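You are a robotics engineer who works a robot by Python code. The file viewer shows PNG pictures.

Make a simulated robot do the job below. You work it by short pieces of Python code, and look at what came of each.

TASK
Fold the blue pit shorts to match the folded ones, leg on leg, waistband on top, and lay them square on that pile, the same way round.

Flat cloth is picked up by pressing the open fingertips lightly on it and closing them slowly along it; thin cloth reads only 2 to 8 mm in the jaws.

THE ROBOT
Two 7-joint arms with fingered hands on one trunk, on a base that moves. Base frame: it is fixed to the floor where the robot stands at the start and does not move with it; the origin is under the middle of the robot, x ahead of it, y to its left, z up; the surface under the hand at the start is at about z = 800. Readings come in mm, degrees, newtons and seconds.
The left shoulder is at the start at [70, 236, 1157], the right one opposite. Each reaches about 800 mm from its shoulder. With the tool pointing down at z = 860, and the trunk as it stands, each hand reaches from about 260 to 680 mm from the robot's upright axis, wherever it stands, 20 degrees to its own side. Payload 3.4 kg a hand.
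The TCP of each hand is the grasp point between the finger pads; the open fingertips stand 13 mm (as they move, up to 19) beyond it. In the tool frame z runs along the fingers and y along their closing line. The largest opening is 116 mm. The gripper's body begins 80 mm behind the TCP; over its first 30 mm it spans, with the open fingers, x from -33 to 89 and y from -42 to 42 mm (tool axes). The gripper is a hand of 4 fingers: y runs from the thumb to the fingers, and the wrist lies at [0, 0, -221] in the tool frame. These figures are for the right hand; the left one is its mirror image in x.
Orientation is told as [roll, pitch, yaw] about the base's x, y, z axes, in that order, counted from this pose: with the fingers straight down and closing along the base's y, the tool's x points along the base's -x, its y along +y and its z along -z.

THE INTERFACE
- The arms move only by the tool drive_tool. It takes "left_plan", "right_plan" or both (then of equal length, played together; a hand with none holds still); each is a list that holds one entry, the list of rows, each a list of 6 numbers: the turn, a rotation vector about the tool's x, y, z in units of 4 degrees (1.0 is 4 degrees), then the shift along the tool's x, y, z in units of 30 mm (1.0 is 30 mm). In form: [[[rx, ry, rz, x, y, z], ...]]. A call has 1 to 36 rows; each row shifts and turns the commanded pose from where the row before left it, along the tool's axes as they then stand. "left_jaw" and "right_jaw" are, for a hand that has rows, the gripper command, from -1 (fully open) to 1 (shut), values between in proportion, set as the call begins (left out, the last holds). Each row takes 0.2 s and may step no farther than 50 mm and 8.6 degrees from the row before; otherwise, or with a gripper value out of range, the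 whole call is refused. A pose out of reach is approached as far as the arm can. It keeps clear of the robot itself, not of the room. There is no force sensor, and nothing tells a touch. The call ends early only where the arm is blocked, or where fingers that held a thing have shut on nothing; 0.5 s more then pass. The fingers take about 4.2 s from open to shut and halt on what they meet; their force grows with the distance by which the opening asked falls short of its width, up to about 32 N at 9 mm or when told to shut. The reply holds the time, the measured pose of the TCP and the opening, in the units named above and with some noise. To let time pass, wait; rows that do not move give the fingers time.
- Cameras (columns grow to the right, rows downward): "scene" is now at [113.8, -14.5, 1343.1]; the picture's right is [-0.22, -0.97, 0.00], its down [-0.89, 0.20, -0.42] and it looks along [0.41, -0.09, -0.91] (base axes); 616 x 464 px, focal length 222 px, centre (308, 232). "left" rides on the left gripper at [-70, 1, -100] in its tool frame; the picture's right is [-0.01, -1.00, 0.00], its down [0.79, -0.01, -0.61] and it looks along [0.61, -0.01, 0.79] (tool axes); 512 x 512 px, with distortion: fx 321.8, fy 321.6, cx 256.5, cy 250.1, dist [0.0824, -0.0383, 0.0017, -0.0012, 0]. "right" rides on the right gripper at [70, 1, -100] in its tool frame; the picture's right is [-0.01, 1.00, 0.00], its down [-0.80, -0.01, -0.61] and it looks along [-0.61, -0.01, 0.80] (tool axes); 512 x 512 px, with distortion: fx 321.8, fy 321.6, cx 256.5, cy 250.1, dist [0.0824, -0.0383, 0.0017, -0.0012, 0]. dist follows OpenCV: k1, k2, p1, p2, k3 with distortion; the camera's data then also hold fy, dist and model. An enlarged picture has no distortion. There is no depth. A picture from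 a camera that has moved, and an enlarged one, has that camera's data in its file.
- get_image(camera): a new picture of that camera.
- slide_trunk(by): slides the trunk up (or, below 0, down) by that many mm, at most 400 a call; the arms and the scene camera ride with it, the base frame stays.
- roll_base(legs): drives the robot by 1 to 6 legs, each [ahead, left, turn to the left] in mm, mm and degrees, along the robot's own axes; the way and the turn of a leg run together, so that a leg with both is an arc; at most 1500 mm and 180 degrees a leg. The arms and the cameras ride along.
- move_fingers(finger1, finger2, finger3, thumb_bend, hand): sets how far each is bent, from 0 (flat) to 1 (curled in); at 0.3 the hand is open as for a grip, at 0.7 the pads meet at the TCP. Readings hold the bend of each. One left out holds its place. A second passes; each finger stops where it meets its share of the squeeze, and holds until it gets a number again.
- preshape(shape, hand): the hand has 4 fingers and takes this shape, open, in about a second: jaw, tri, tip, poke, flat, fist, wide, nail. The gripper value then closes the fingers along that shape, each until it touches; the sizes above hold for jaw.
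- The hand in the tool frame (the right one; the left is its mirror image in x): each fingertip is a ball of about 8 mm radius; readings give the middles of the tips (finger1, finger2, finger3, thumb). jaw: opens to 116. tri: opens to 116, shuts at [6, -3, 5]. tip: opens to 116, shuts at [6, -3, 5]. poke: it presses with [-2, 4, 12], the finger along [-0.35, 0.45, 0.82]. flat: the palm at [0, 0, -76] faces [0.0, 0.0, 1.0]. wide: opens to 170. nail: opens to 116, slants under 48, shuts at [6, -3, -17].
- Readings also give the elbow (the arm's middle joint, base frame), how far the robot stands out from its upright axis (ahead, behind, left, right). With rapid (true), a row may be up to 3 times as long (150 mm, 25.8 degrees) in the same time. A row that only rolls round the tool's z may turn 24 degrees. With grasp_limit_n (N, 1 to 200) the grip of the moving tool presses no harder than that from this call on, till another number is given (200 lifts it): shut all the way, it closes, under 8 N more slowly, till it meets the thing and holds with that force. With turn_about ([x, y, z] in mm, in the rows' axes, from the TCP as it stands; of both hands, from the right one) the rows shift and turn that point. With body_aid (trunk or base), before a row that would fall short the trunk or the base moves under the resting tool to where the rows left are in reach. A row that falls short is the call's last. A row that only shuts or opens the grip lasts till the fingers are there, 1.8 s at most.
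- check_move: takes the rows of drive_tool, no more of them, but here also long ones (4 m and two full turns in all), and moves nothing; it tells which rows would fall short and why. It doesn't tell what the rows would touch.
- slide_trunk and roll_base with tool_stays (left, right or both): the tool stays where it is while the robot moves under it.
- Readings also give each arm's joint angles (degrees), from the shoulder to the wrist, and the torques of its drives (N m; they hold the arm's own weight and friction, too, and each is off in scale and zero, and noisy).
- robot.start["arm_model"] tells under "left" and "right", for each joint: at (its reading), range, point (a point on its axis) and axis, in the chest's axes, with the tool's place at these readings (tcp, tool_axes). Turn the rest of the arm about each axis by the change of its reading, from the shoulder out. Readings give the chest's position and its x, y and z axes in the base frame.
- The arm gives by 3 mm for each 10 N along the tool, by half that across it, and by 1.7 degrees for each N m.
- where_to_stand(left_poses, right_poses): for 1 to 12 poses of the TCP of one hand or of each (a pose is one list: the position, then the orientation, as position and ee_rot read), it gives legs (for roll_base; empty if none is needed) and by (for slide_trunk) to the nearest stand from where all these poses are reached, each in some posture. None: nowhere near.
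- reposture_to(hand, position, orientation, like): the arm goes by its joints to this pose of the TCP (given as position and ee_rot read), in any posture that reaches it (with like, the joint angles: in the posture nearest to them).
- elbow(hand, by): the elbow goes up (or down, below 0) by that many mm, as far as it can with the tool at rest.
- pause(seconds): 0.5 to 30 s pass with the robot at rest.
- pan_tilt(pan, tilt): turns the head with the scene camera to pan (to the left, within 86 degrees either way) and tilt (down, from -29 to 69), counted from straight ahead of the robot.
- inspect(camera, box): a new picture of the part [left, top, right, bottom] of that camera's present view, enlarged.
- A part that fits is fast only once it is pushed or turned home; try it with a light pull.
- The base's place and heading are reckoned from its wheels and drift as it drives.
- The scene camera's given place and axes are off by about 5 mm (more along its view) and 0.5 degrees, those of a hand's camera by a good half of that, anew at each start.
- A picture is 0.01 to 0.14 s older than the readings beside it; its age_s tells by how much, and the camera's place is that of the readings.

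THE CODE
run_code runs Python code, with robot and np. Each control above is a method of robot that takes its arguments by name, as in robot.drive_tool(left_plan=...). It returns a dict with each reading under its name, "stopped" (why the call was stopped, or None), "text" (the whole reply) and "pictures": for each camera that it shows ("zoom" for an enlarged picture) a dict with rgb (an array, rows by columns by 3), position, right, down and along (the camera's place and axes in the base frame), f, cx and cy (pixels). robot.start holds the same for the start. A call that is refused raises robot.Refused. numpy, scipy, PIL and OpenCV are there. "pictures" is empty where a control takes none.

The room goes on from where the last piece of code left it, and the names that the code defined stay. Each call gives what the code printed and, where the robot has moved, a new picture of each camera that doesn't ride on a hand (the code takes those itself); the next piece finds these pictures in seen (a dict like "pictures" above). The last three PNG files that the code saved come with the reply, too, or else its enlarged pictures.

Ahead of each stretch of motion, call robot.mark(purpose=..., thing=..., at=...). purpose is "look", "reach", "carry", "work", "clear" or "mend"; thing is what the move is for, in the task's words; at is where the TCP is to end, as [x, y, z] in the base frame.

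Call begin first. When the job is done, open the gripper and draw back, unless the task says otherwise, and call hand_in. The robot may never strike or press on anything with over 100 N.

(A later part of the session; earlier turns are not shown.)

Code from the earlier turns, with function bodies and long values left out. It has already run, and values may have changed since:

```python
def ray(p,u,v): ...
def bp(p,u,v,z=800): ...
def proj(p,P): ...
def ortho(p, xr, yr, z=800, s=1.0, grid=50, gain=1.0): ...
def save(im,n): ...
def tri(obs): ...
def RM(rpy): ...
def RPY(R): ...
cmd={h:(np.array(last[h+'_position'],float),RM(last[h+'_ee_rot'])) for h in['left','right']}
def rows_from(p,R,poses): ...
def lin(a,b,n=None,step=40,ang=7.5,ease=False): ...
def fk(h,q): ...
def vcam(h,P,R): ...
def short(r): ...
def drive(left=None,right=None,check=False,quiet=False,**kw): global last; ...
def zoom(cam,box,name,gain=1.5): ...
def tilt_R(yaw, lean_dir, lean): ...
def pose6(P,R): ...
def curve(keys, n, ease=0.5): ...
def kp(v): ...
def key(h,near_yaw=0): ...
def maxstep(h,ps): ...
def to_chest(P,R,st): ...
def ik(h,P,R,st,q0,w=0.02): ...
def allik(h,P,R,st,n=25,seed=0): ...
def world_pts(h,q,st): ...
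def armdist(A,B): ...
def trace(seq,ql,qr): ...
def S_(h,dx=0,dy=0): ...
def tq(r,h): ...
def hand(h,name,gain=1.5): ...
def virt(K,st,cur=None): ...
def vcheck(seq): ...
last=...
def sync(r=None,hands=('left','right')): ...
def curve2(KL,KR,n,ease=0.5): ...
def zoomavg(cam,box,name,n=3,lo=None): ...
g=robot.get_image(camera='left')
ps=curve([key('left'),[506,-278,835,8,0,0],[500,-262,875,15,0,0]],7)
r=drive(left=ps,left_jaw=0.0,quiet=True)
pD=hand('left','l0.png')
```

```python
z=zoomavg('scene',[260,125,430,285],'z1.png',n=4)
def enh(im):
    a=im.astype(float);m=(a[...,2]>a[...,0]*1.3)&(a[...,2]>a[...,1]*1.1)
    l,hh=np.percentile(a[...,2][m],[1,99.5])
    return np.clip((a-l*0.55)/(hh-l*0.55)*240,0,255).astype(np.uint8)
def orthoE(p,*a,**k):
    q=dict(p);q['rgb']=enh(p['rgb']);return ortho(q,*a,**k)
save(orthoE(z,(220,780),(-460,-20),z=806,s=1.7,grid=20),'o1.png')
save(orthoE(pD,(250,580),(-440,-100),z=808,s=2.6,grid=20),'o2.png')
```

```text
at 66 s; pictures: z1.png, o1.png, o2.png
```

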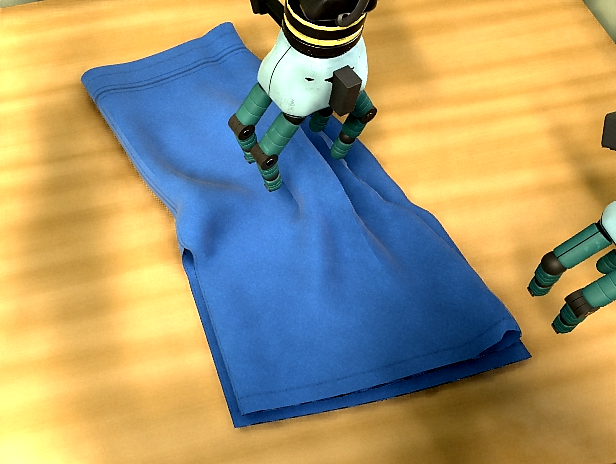

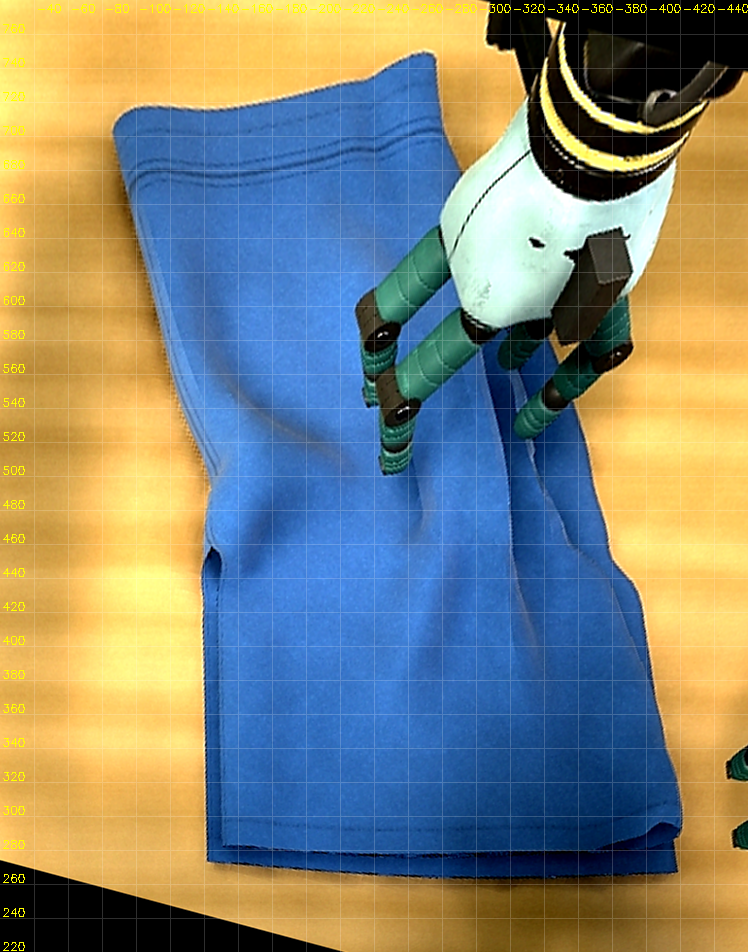

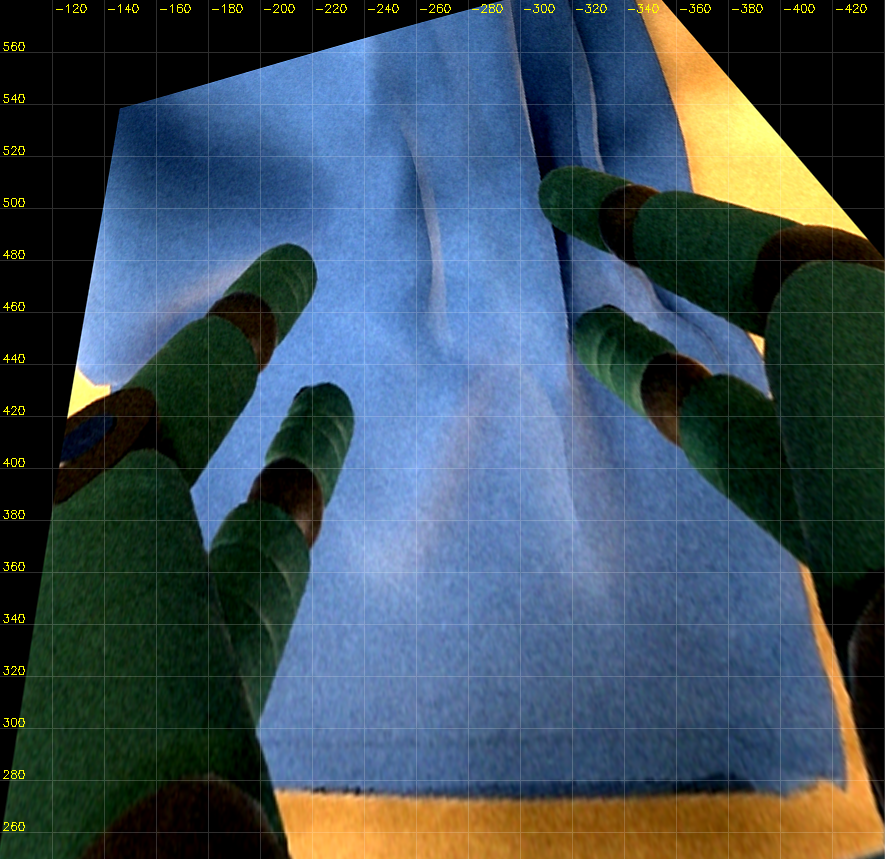

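```python
def contact_key(xy,zb,yaw,lx,ly,half):
    R=kp([0,0,0,yaw,lx,ly])[1]
    T=np.array([[sx*19,sy*half,5] for sx in(-1,1) for sy in(-1,1)])@R.T
    low=T[T[:,2]<T[:,2].min()+2].mean(0)
    return [xy[0]-low[0],xy[1]-low[1],zb+8-T[:,2].min(),yaw,lx,ly]
cL=contact_key((487,-178),812,94.5,1.2,-15,14)
cR=contact_key((464,-344),812,205,-6.3,13.6,14)
print(np.array(cL),np.array(cR))
up=lambda K,d:[K[0],K[1],K[2]+d,*K[3:]]
pl,pr=curve2([key('left'),[492,-205,868,75,1,-12],up(cL,22),cL],[key('right',180),[420,-375,875,200,-5,11],up(cR,25),cR],16)
print(maxstep('left',pl),maxstep('right',pr))
_=trace([((33.5,-31,-32.7,0),cL,cR)],np.array(last['left_joint angles']),np.array(last['right_joint angles']))
r=drive(left=pl,right=pr,check=True)
if 'every row' in r['text']:
    robot.mark(purpose="mend",thing="smooth the pleats out of the blue pit shorts",at=cR[:3])
    r=drive(left=pl,right=pr,left_jaw=0.78,right_jaw=0.78,quiet=True);tq(r,'left');tq(r,'right')
    pD=hand('left','l0.png');pB=hand('right','r0.png')
    z=zoomavg('scene',[260,125,430,285],'z1.png',n=2)
```

```text
[ 488.3 -195.   829.8   94.5    1.2  -15. ] [ 458.8 -332.9  828.5  205.    -6.3   13.6]
(np.float64(7.5), np.float64(17.6)) (np.float64(2.2), np.float64(21.4))
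(-32.7, 0) L [  76.   44.  -94.  106. -106.   65.  101.] 0 [ 485.  161. 1104.] R [  72.    7.  -80.   51.  -94.   89. -105.] 0 [ 181. -413. 1079.] d 141
every row is in reach
left fingertips at the last pose, as now bent (base frame): [[450.0, -182.0, 821.0], [453.0, -219.0, 830.0], [526.0, -213.0, 830.0], [524.0, -176.0, 820.0]]
right fingertips at the last pose, as now bent (base frame): [[490.0, -356.0, 816.0], [456.0, -372.0, 815.0], [426.0, -309.0, 833.0], [460.0, -293.0, 833.0]]
left cmd [ 488.3 -195.   829.8] meas [488.1, -196.4, 829.7] [0.0, 14.9, 94.4] gap 12.2 tq [10.94, -0.53, 8.09, -0.18, -0.2, -0.03, 0.0] tips [[-19.2, 13.5, 3.5], [18.7, 13.6, 4.2], [19.8, -14.0, 4.9], [-19.3, -13.7, 4.3]]
right cmd [ 458.8 -332.9  828.5] meas [458.9, -333.0, 828.6] [-15.0, 0.0, -155.1] gap 12.1 tq [12.81, -0.03, 3.28, 0.97, 0.28, -0.04, 0.1] tips [[19.9, 14.1, 3.9], [-18.2, 14.4, 5.8], [-19.0, -14.0, 4.5], [18.5, -14.2, 5.1]]
at 70 s; pictures: scene, l0.png, r0.png, z1.png
```

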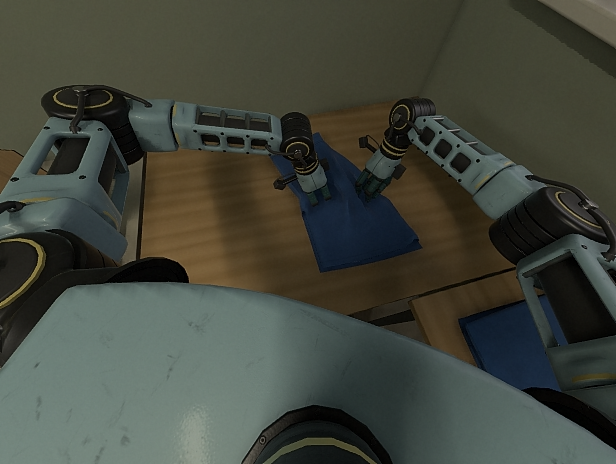

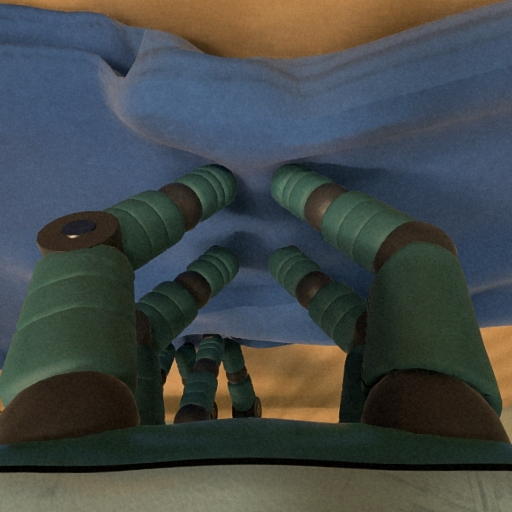

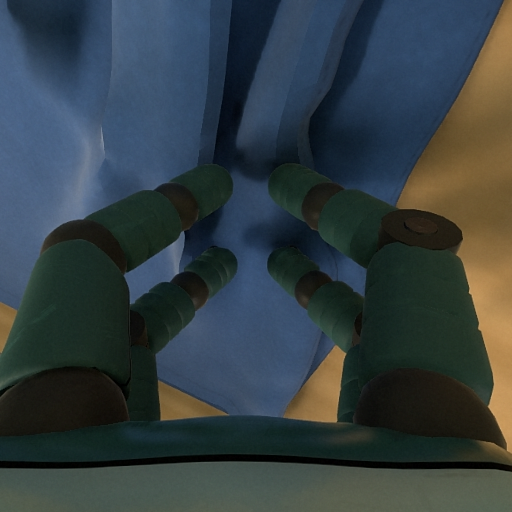

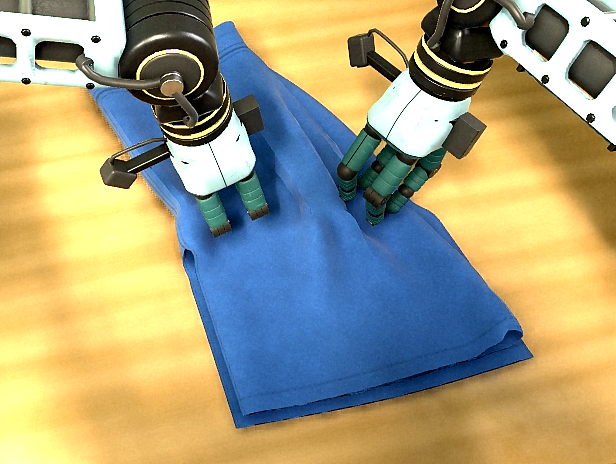

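```python
def sh(K,dx=0,dy=0,dz=0): return [K[0]+dx,K[1]+dy,K[2]+dz,*K[3:]]
aL=sh(cL,0,0,-9);aR=sh(cR,0,0,-9)
r=drive(left=[kp(sh(cL,0,0,-5)),kp(aL)],right=[kp(sh(cR,0,0,-5)),kp(aR)],quiet=True);tq(r,'left');tq(r,'right')
pl,pr=curve2([aL,sh(aL,-8,43)],[aR,sh(aR,0,-34)],10)
r=drive(left=pl,right=pr,quiet=True);tq(r,'left');tq(r,'right')
pD=hand('left','l0.png');pB=hand('right','r0.png')
z=zoomavg('scene',[260,125,430,285],'z1.png',n=2)
```

```text
left cmd [ 488.3 -195.   820.8] meas [488.0, -196.1, 822.0] [0.0, 14.9, 94.4] gap 13.1 tq [9.31, -0.68, 7.1, -0.09, -0.15, 0.12, -0.03] tips [[-19.2, 13.5, 3.5], [18.7, 13.6, 4.2], [19.8, -14.0, 4.9], [-18.7, -14.2, 3.8]]
right cmd [ 458.8 -332.9  819.5] meas [458.6, -333.3, 820.9] [-14.9, 0.0, -155.1] gap 12.1 tq [11.86, -0.58, 2.79, 0.46, 0.24, 0.07, 0.07] tips [[19.9, 14.1, 3.9], [-18.2, 14.4, 5.8], [-19.0, -14.0, 4.5], [18.5, -14.2, 5.1]]
left cmd [ 480.3 -152.   820.8] meas [479.9, -155.0, 822.2] [0.0, 15.1, 94.5] gap 11.2 tq [8.39, 1.07, 5.88, 0.45, 0.01, 0.76, -0.08] tips [[-18.4, 13.8, 4.8], [18.7, 13.6, 4.2], [19.8, -14.0, 4.9], [-18.3, -14.2, 5.3]]
right cmd [ 458.8 -366.9  819.5] meas [459.1, -367.2, 820.4] [-15.0, 0.0, -155.1] gap 13.0 tq [12.78, 0.77, 2.47, 0.3, -0.14, -0.05, 0.1] tips [[18.8, 15.7, 3.5], [-18.7, 14.9, 5.5], [-19.0, -14.0, 4.5], [18.5, -14.2, 5.1]]
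at 74 s; pictures: scene, l0.png, r0.png, z1.png
```

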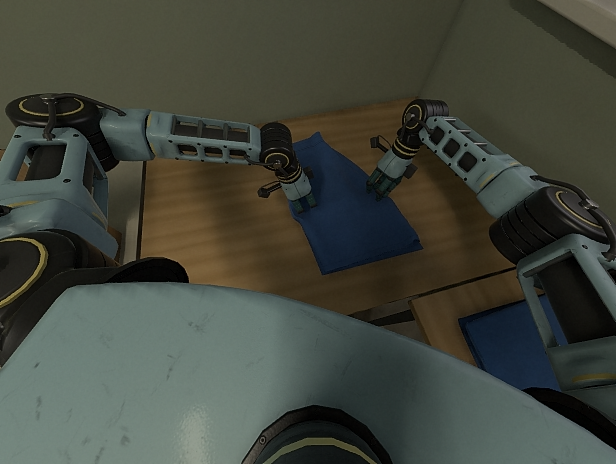

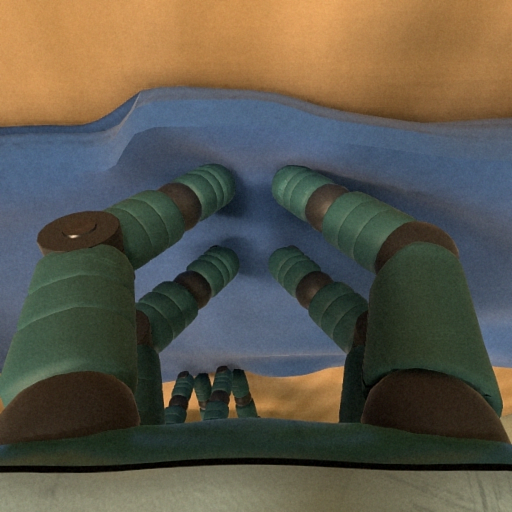

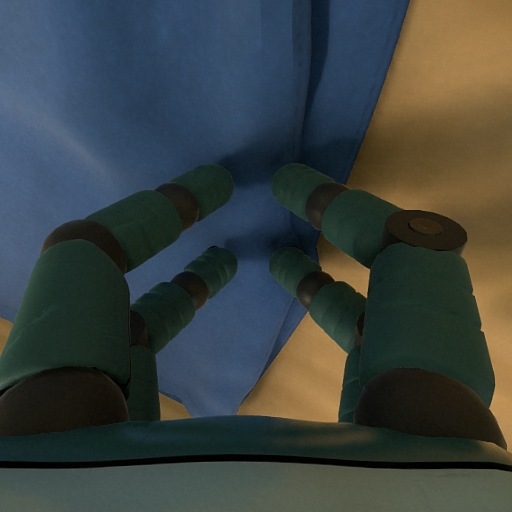

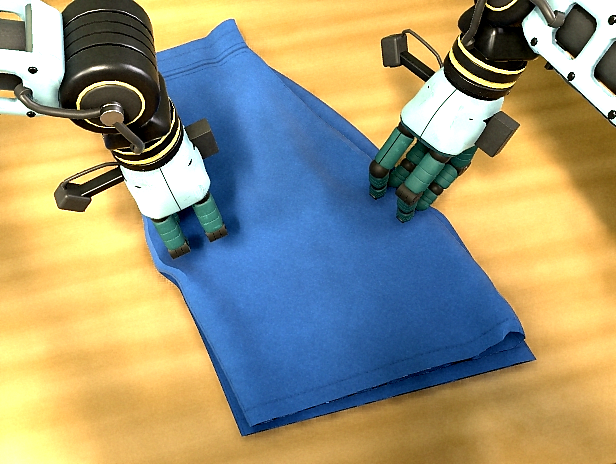

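```python
kL=key('left');kR=key('right',180)
robot.mark(purpose="reach",thing="blue pit shorts, cross-fold line",at=[462,-345,880])
r=drive(left=[kp(sh(kL,0,0,6)),kp(sh(kL,0,0,18))],right=[kp(sh(kR,0,0,6)),kp(sh(kR,0,0,18))],quiet=True)
pl,pr=curve2([key('left'),[462,-135,875,94.5,0,-5],[452,-128,880,94.5,0,0]],[key('right',180),[458,-360,872,160,0,6],[460,-348,880,94.5,0,0]],17,0.3)
print(maxstep('left',pl),maxstep('right',pr))
r=drive(left=pl,right=pr,check=True)
if 'every row' in r['text']:
    r=drive(left=pl,right=pr,left_jaw=-0.2,right_jaw=-0.2);tq(r,'left');tq(r,'right')
    pD=hand('left','l0.png');pB=hand('right','r0.png')
    z=zoomavg('scene',[250,120,440,290],None,n=3)
    save(orthoE(z,(220,780),(-460,-20),z=806,s=1.7,grid=20),'o1.png')
```

```text
(np.float64(1.6), np.float64(7.2)) (np.float64(7.7), np.float64(5.7))
every row is in reach
left fingertips at the last pose, as now bent (base frame): [[436.0, -112.0, 875.0], [439.0, -149.0, 875.0], [467.0, -147.0, 875.0], [465.0, -109.0, 876.0]]
right fingertips at the last pose, as now bent (base frame): [[447.0, -368.0, 875.0], [444.0, -330.0, 875.0], [473.0, -328.0, 875.0], [476.0, -365.0, 875.0]]
t 79.0 stopped None
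left [452.1, -129.6, 880.5] [0.0, 0.0, 94.6] gap 70.6 q [89.5, 47.0, -99.5, 117.1, -95.0, 81.4, 107.9]
right [460.0, -348.1, 880.4] [0.0, -0.2, 94.4] gap 70.0 q [78.1, 13.3, -82.0, 70.3, -102.5, 90.7, 18.7]
base [29.5, -28.8, -32.7] chest [34.3, -31.2, 1157.4]
left cmd [ 452. -128.  880.] meas [452.1, -129.6, 880.5] [0.0, 0.0, 94.6] gap 70.6 tq [10.02, -0.73, 8.02, -0.03, -0.14, 0.23, -0.05] tips [[-18.8, 43.2, 4.4], [19.3, 42.4, 4.9], [18.7, -42.1, 5.0], [-19.7, -42.7, 4.8]]
right cmd [ 460. -348.  880.] meas [460.0, -348.1, 880.4] [0.0, -0.2, 94.4] gap 70.0 tq [12.52, -0.52, 3.74, 0.35, -0.03, -0.17, 0.08] tips [[20.0, 42.6, 5.1], [-18.9, 43.2, 5.2], [-19.5, -42.1, 4.9], [18.3, -42.7, 4.6]]
at 79 s; pictures: scene, l0.png, r0.png, o1.png
```

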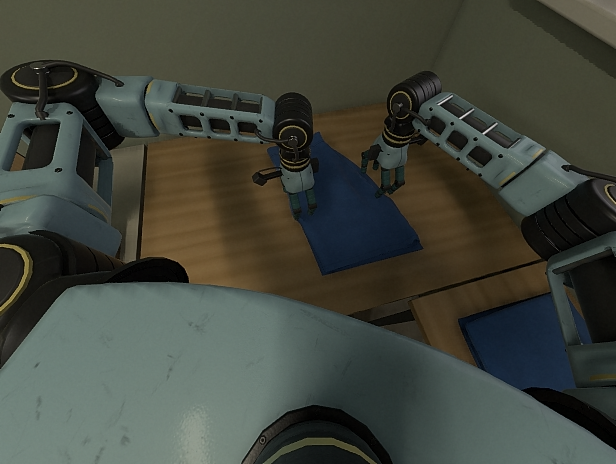

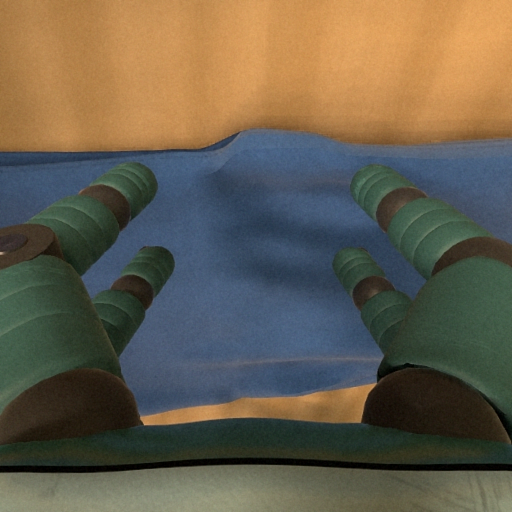

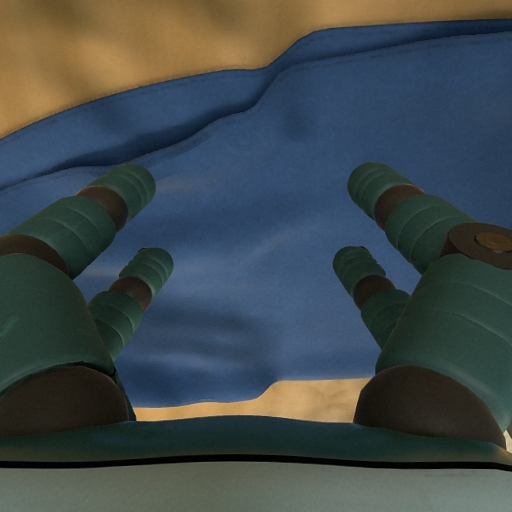

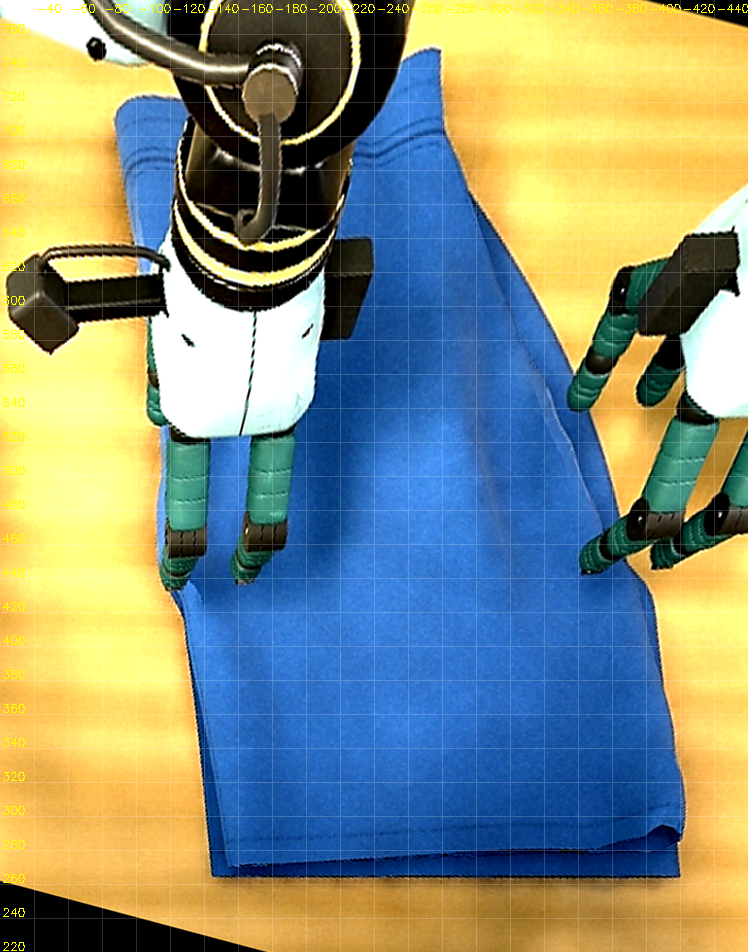

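```python
save(orthoE(pD,(330,590),(-260,-60),z=808,s=3,grid=20),'o1.png')
save(orthoE(pB,(330,590),(-430,-230),z=805,s=3,grid=20),'o2.png')
print('crotch',tri([(pD,243,130),(pB,272,381)]),bp(pD,243,130,815),bp(pD,205,149,803))
print('notch low',bp(pB,268,67,802),'top',bp(pB,255,106,807))
```

```text
crotch (array([ 435.9, -116.2,  800.5]), [array([-15. ,   0.3]), array([-8.2, -0.2])]) [ 444.2 -110.9  815. ] [ 423.7 -126.8  803. ]
notch low [ 457.2 -392.1  802. ] top [ 462.3 -375.8  807. ]
at 79 s; pictures: o1.png, o2.png
```

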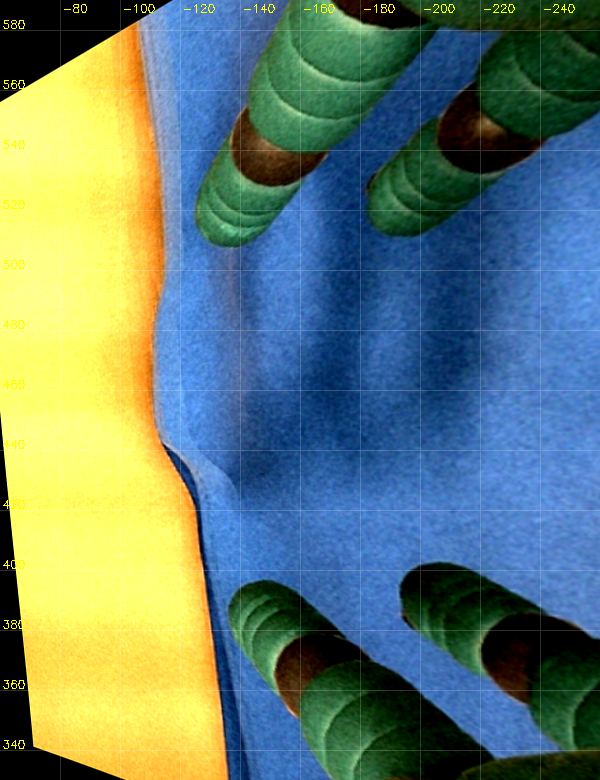

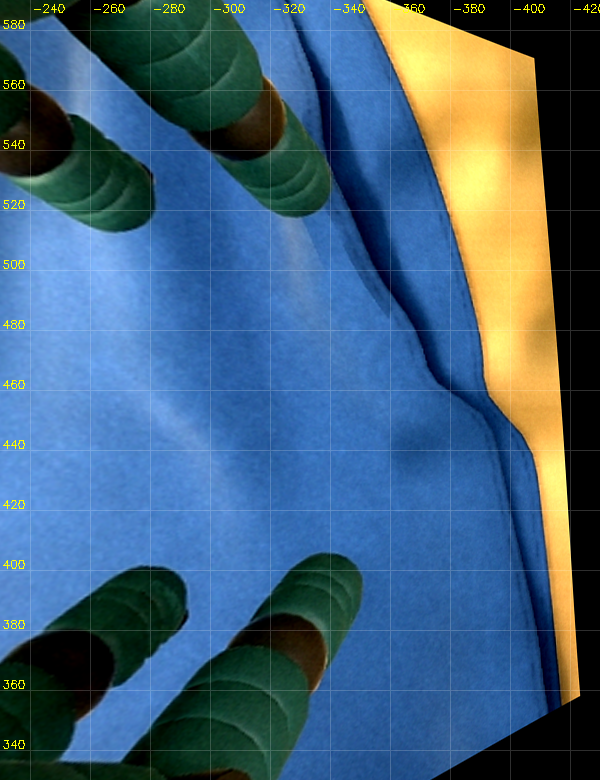

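```python
gL=[460,-145,815.3,92.5,0,0];gR=[469,-339,815.3,92.5,0,0]
pl,pr=curve2([key('left'),up(gL,25),gL],[key('right',90),up(gR,25),gR],8,0.8)
r=drive(left=pl,right=pr,check=True)
if 'every row' in r['text']:
    robot.mark(purpose="reach",thing="blue pit shorts, cross-fold line",at=gR[:3])
    r=drive(left=pl,right=pr,quiet=True);tq(r,'left');tq(r,'right')
    robot.mark(purpose="work",thing="pinch the cross fold of the blue pit shorts",at=gR[:3])
    r=drive(left=[kp(up(gL,-0.5))]*14,right=[kp(up(gR,-0.5))]*14,left_jaw=1,right_jaw=1,quiet=True);tq(r,'left');tq(r,'right')
    pD=hand('left','l0.png');pB=hand('right','r0.png')
    z=zoomavg('scene',[250,120,440,290],'z1.png',n=2)
```

```text
every row is in reach
left fingertips at the last pose, as now bent (base frame): [[416.0, -129.0, 811.0], [419.0, -167.0, 811.0], [503.0, -163.0, 811.0], [502.0, -125.0, 811.0]]
right fingertips at the last pose, as now bent (base frame): [[427.0, -360.0, 811.0], [425.0, -322.0, 811.0], [510.0, -318.0, 811.0], [513.0, -355.0, 811.0]]
left cmd [ 460.  -145.   815.3] meas [460.2, -146.7, 817.2] [-0.3, 0.0, 92.7] gap 70.4 tq [8.82, -0.45, 6.33, -0.07, -0.17, 0.16, -0.05] tips [[-18.8, 43.2, 4.4], [19.3, 42.4, 4.9], [18.7, -42.1, 5.0], [-19.7, -42.7, 4.8]]
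right cmd [ 469.  -339.   815.3] meas [469.1, -338.9, 817.1] [0.0, -0.2, 92.5] gap 70.0 tq [11.79, -0.77, 3.31, 0.55, 0.07, -0.06, 0.05] tips [[20.0, 42.6, 5.1], [-18.9, 43.2, 5.2], [-19.5, -42.1, 4.9], [18.3, -42.7, 4.6]]
left cmd [ 460.  -145.   814.8] meas [459.7, -147.6, 818.1] [-0.4, 0.1, 92.7] gap 9.5 tq [7.94, 0.12, 5.4, -0.11, -0.03, 0.61, -0.04] tips [[-19.1, 4.6, 4.4], [18.7, 8.3, 4.2], [19.2, -11.4, 4.3], [-17.3, -11.9, 2.8]]
right cmd [ 469.  -339.   814.8] meas [468.9, -338.6, 816.8] [-0.1, -0.3, 92.6] gap 5.6 tq [11.57, -0.17, 3.04, 0.24, -0.15, -0.1, 0.13] tips [[19.5, 22.3, 3.0], [-18.8, 0.1, -1.7], [-18.8, -17.4, 2.2], [18.1, 5.6, 1.2]]
at 88 s; pictures: scene, l0.png, r0.png, z1.png
```

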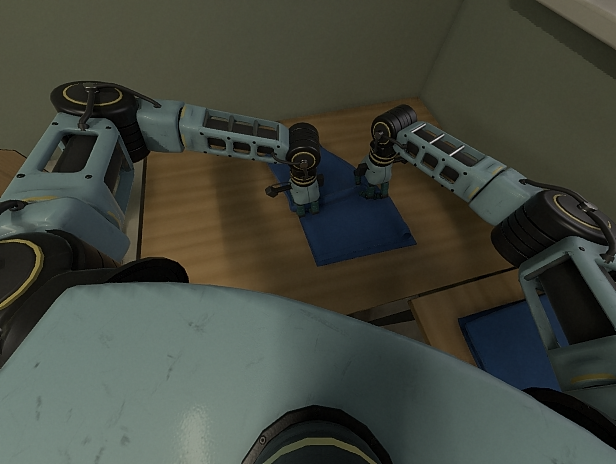

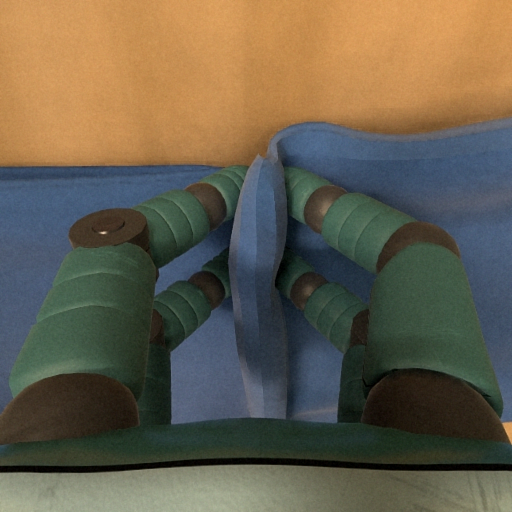

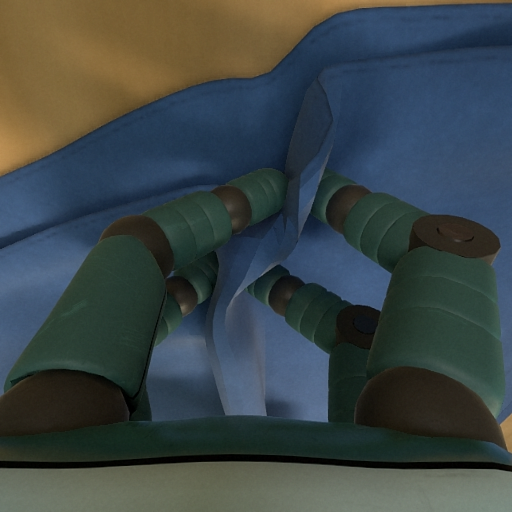

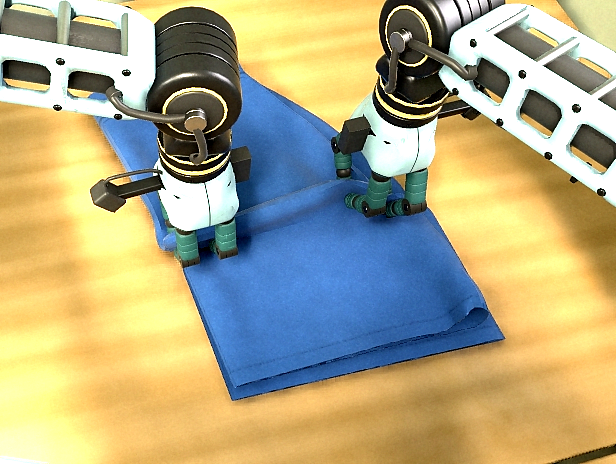

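```python
save(orthoE(z,(220,780),(-460,-20),z=804,s=1.7,grid=20),'o1.png')
save(orthoE(pB,(390,550),(-420,-260),z=804,s=4,grid=20),'o2.png')
z2=zoomavg('right',[170,50,370,420],'z1.png',n=2)
print('notch low',bp(pB,270,72,802),bp(pB,335,14,802))
print(r['right_bend'],r['left_bend'])
```

```text
notch low [ 466.4 -390.6  802. ] [ 449.2 -405.2  802. ]
[0.61, 0.75, 0.64, 0.7] [0.71, 0.7, 0.68, 0.65]
at 88 s; pictures: o1.png, o2.png, z1.png
```

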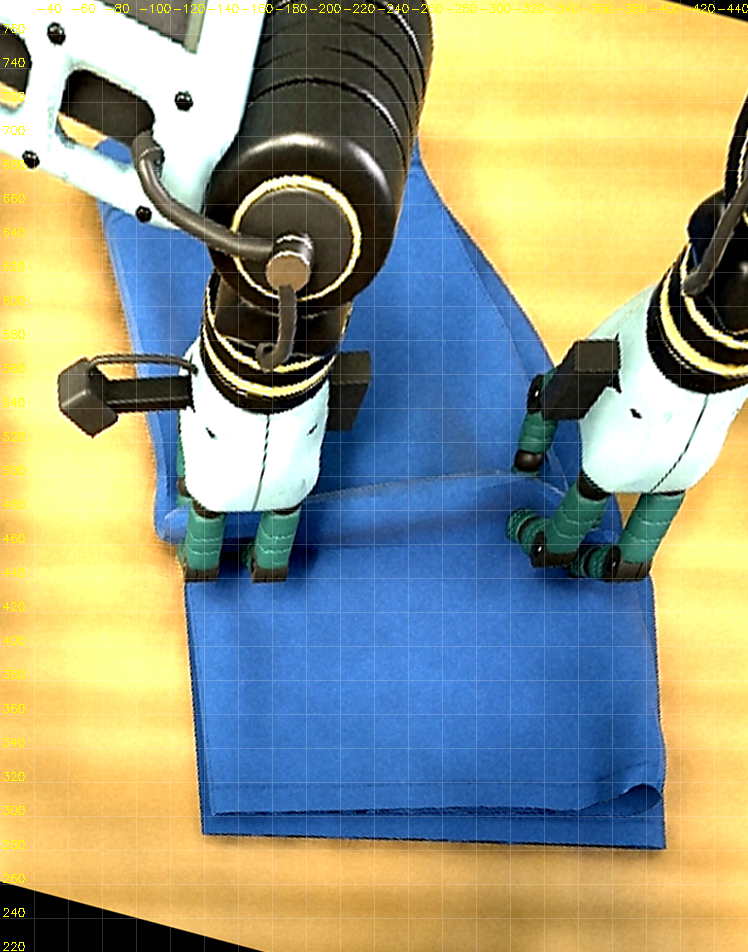

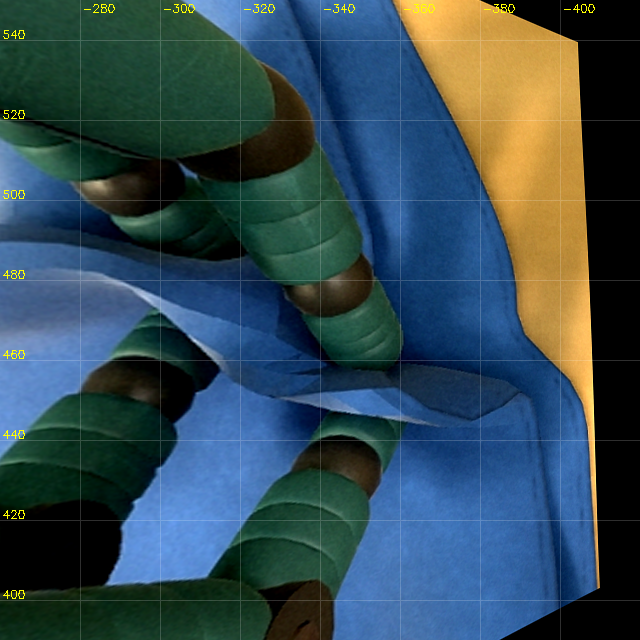

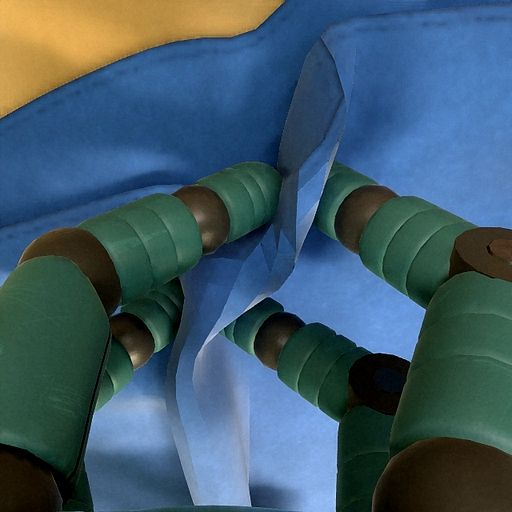

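```python
robot.mark(purpose="mend",thing="take the lower layer of the blue pit shorts into the right pinch",at=[470,-343,814])
K=[470,-343,822,86,0,2]
r=drive(right=curve([key('right',90),K],3),quiet=True);tq(r,'right')
r=robot.move_fingers(thumb_bend=0.44,hand='right');last=r;tq(r,'right');print(r['right_bend'])
pB=hand('right','r0.png',1.9)
save(orthoE(pB,(390,550),(-420,-260),z=804,s=4,grid=20),'o2.png')
P,R=cmd['right'];print(np.array(r['right_fingertips'])@R.T+P)
```

```text
right cmd [ 470. -343.  822.] meas [469.2, -341.4, 822.7] [0.2, -2.1, 86.5] gap 5.2 tq [14.21, 1.39, 3.56, -0.99, -1.09, 0.07, 0.16] tips [[19.5, 22.3, 3.0], [-19.1, 0.0, -0.5], [-18.3, -17.5, 0.9], [18.1, 5.6, 1.2]]
right cmd [ 470. -343.  822.] meas [469.5, -341.4, 822.9] [0.2, -2.1, 86.5] gap 22.3 tq [13.89, 1.62, 3.56, -0.63, -1.16, 0.08, 0.14] tips [[19.0, -17.2, -19.6], [-19.1, 0.0, -0.5], [-19.1, -17.9, 1.4], [18.2, -45.6, 5.1]]
[0.88, 0.75, 0.64, 0.44]
[[ 485.8 -363.8  840.9]
 [ 471.3 -324.   823.2]
 [ 489.2 -325.2  821.2]
 [ 514.2 -364.1  816.2]]
at 90 s; pictures: scene, r0.png, o2.png
```

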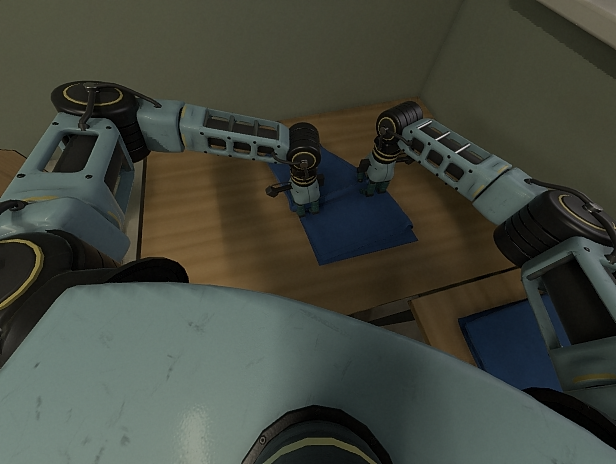

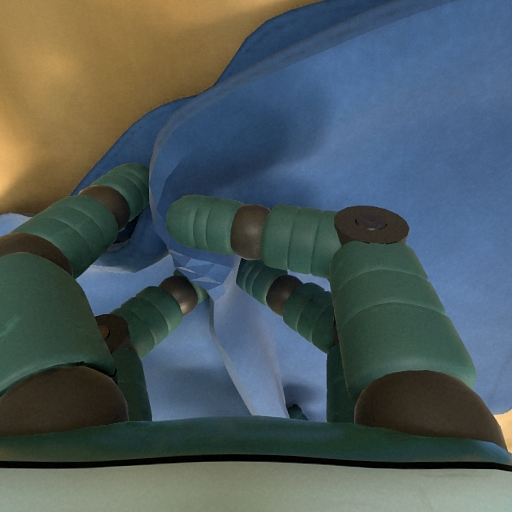

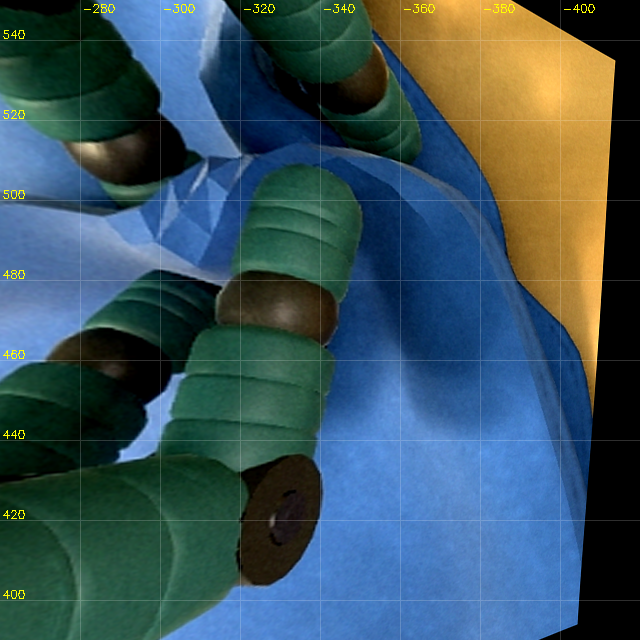

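```python
r=robot.move_fingers(finger1=0.49,hand='right');last=r;tq(r,'right');print(r['right_bend'])
pB=hand('right','r0.png',1.9)
save(orthoE(pB,(390,550),(-420,-260),z=804,s=4,grid=20),'o2.png')
P,R=cmd['right'];print(np.array(r['right_fingertips'])@R.T+P)
z=zoomavg('scene',[290,130,440,280],'z1.png',n=2)
```

```text
right cmd [ 470. -343.  822.] meas [469.5, -341.4, 822.9] [0.2, -2.1, 86.5] gap 65.3 tq [13.77, 1.71, 3.35, -0.64, -1.11, 0.13, 0.16] tips [[18.5, 35.0, 4.8], [-19.1, 0.0, -0.5], [-19.1, -17.9, 1.4], [17.7, -45.8, 5.2]]
[0.52, 0.75, 0.64, 0.44]
[[ 433.8 -358.8  816.6]
 [ 471.3 -324.   823.2]
 [ 489.2 -325.2  821.2]
 [ 514.5 -363.7  816.1]]
at 91 s; pictures: scene, r0.png, o2.png, z1.png
```

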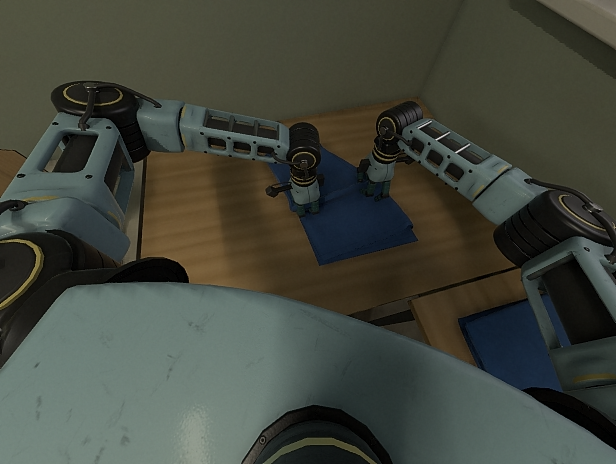

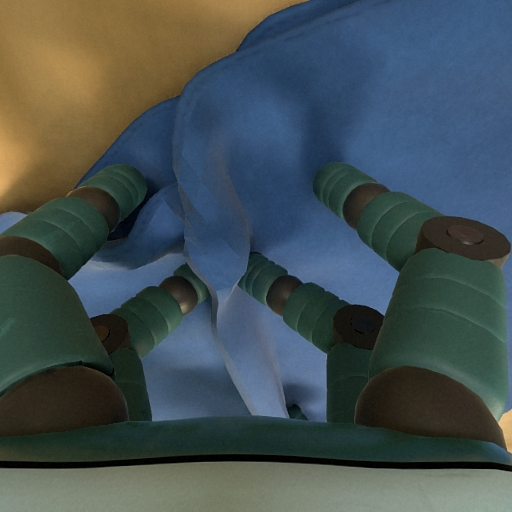

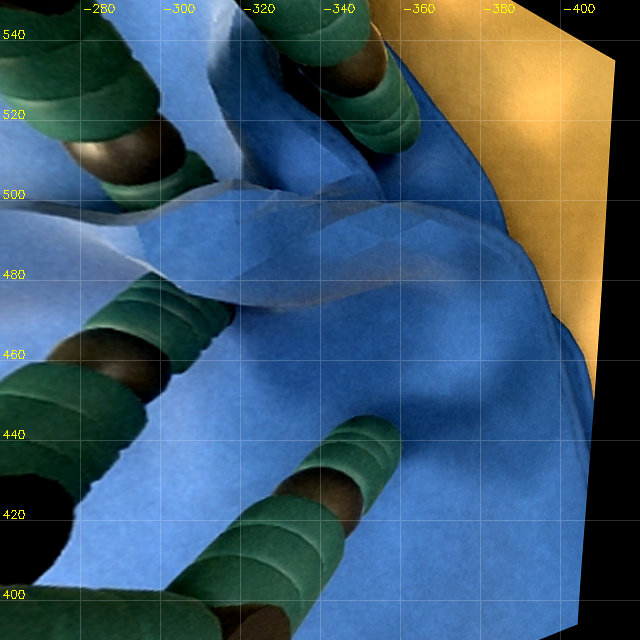

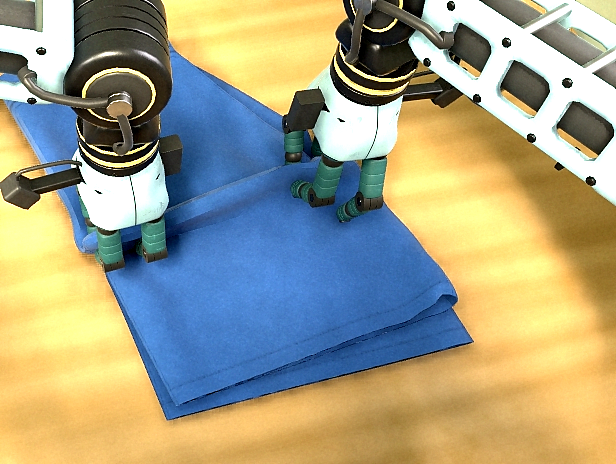

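```python
save(orthoE(z,(220,780),(-460,-20),z=804,s=1.7,grid=20),'o1.png')
z2=zoomavg('right',[50,30,300,280],'z2.png',n=3)
```

```text
at 91 s; pictures: o1.png, z2.png
```

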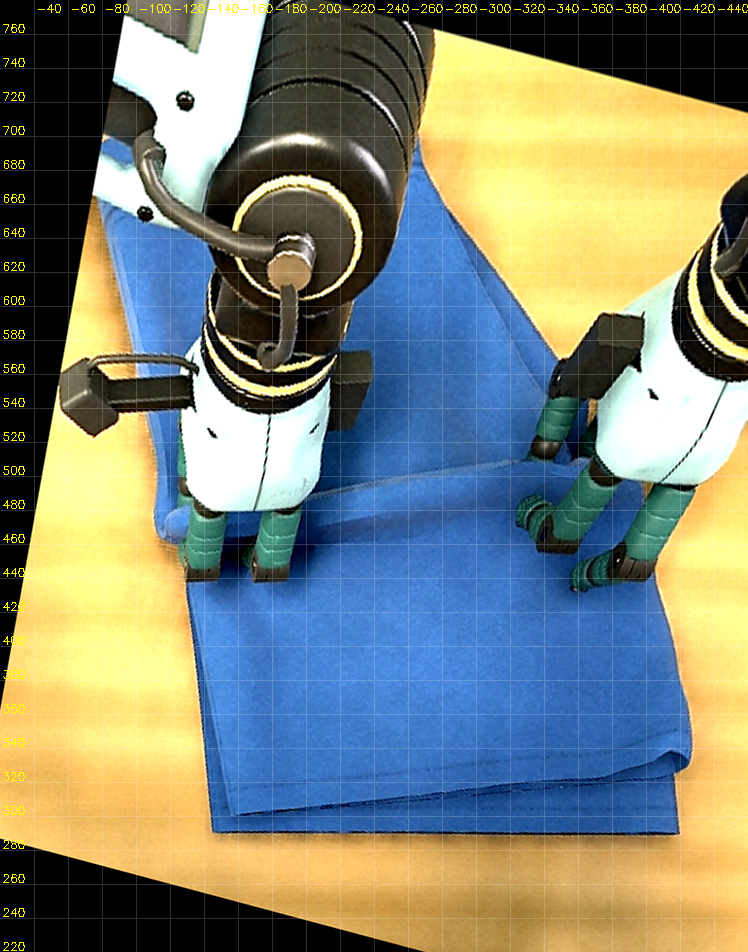

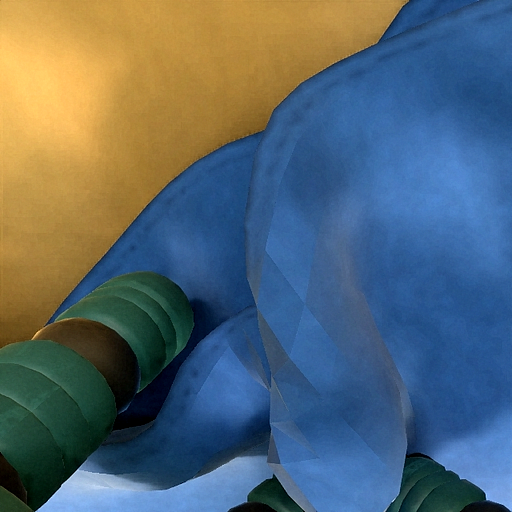

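```python
r=robot.move_fingers(finger1=0.6,thumb_bend=0.415,hand='right');last=r;tq(r,'right')
K=[470,-340,812.8,86,-1,2]
r=drive(right=curve([key('right',90),K],3),quiet=True);tq(r,'right')
P,R=np.array(r['right_position']),RM(r['right_ee_rot']);print(np.array(r['right_fingertips'])@R.T+P)
pB=hand('right','r0.png',1.9)
r=robot.move_fingers(thumb_bend=0.53,hand='right');last=r;tq(r,'right');print(r['right_bend'])
pB=hand('right','r1.png',1.9)
```

```text
right cmd [ 470. -343.  822.] meas [469.5, -341.4, 822.8] [0.2, -2.1, 86.5] gap 58.3 tq [13.78, 1.65, 3.24, -0.61, -1.1, 0.1, 0.15] tips [[18.8, 22.8, 4.5], [-19.1, 0.0, -0.5], [-19.1, -17.9, 1.4], [18.4, -50.3, 5.6]]
right cmd [ 470.  -340.   812.8] meas [469.5, -340.4, 816.8] [1.0, -1.9, 86.3] gap 57.8 tq [10.19, 0.08, 1.99, -0.33, -0.44, -0.16, 0.15] tips [[18.8, 22.8, 4.5], [-19.1, 0.0, -0.5], [-19.1, -17.9, 1.4], [18.4, -50.3, 5.6]]
[[ 445.5 -357.5  812.1]
 [ 470.7 -321.4  817.9]
 [ 488.6 -322.4  815.7]
 [ 518.4 -361.8  809.7]]
right cmd [ 470.  -340.   812.8] meas [469.6, -340.2, 816.7] [1.1, -1.8, 86.3] gap 41.6 tq [9.6, 0.16, 1.97, -0.04, -0.26, -0.18, 0.18] tips [[18.8, 22.8, 4.5], [-19.1, 0.0, -0.5], [-19.1, -17.9, 1.4], [18.2, -33.5, 5.0]]
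[0.6, 0.75, 0.64, 0.52]
at 94 s; pictures: scene, r0.png, r1.png
```

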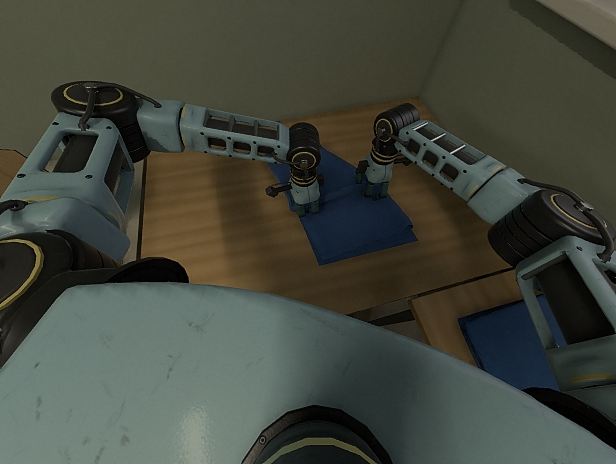

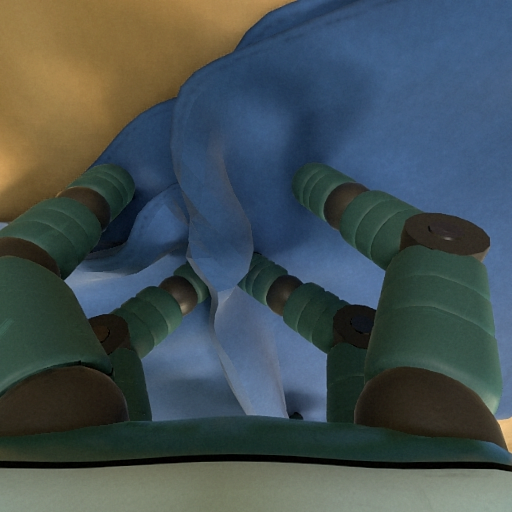

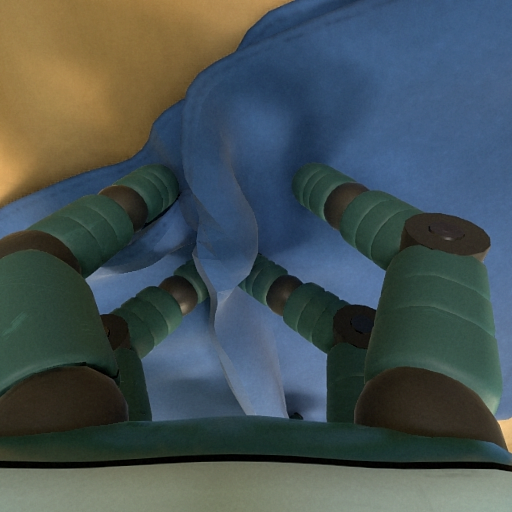

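```python
r=robot.move_fingers(thumb_bend=0.66,hand='right');last=r;tq(r,'right');print(r['right_bend'])
pB=hand('right','r0.png',1.9)
r=robot.move_fingers(thumb_bend=0.88,finger1=0.8,hand='right');last=r;tq(r,'right');print(r['right_bend'])
pB=hand('right','r1.png',1.9)
z2=zoomavg('right',[140,30,390,280],'z2.png',n=3)
```

```text
right cmd [ 470.  -340.   812.8] meas [469.8, -340.0, 816.8] [1.0, -1.8, 86.3] gap 24.1 tq [9.49, 0.42, 1.85, 0.06, -0.26, -0.04, 0.2] tips [[18.8, 22.8, 4.5], [-19.1, 0.0, -0.5], [-19.1, -17.9, 1.4], [17.1, -15.8, 4.9]]
[0.6, 0.75, 0.64, 0.66]
right cmd [ 470.  -340.   812.8] meas [469.7, -339.7, 816.5] [1.1, -1.9, 86.3] gap 2.7 tq [9.83, 0.94, 2.08, -0.16, -0.41, -0.06, 0.15] tips [[18.8, 17.7, 2.9], [-19.1, 0.0, -0.5], [-19.1, -17.9, 1.4], [17.8, 0.5, -0.6]]
[0.64, 0.75, 0.64, 0.79]
at 97 s; pictures: scene, r0.png, r1.png, z2.png
```

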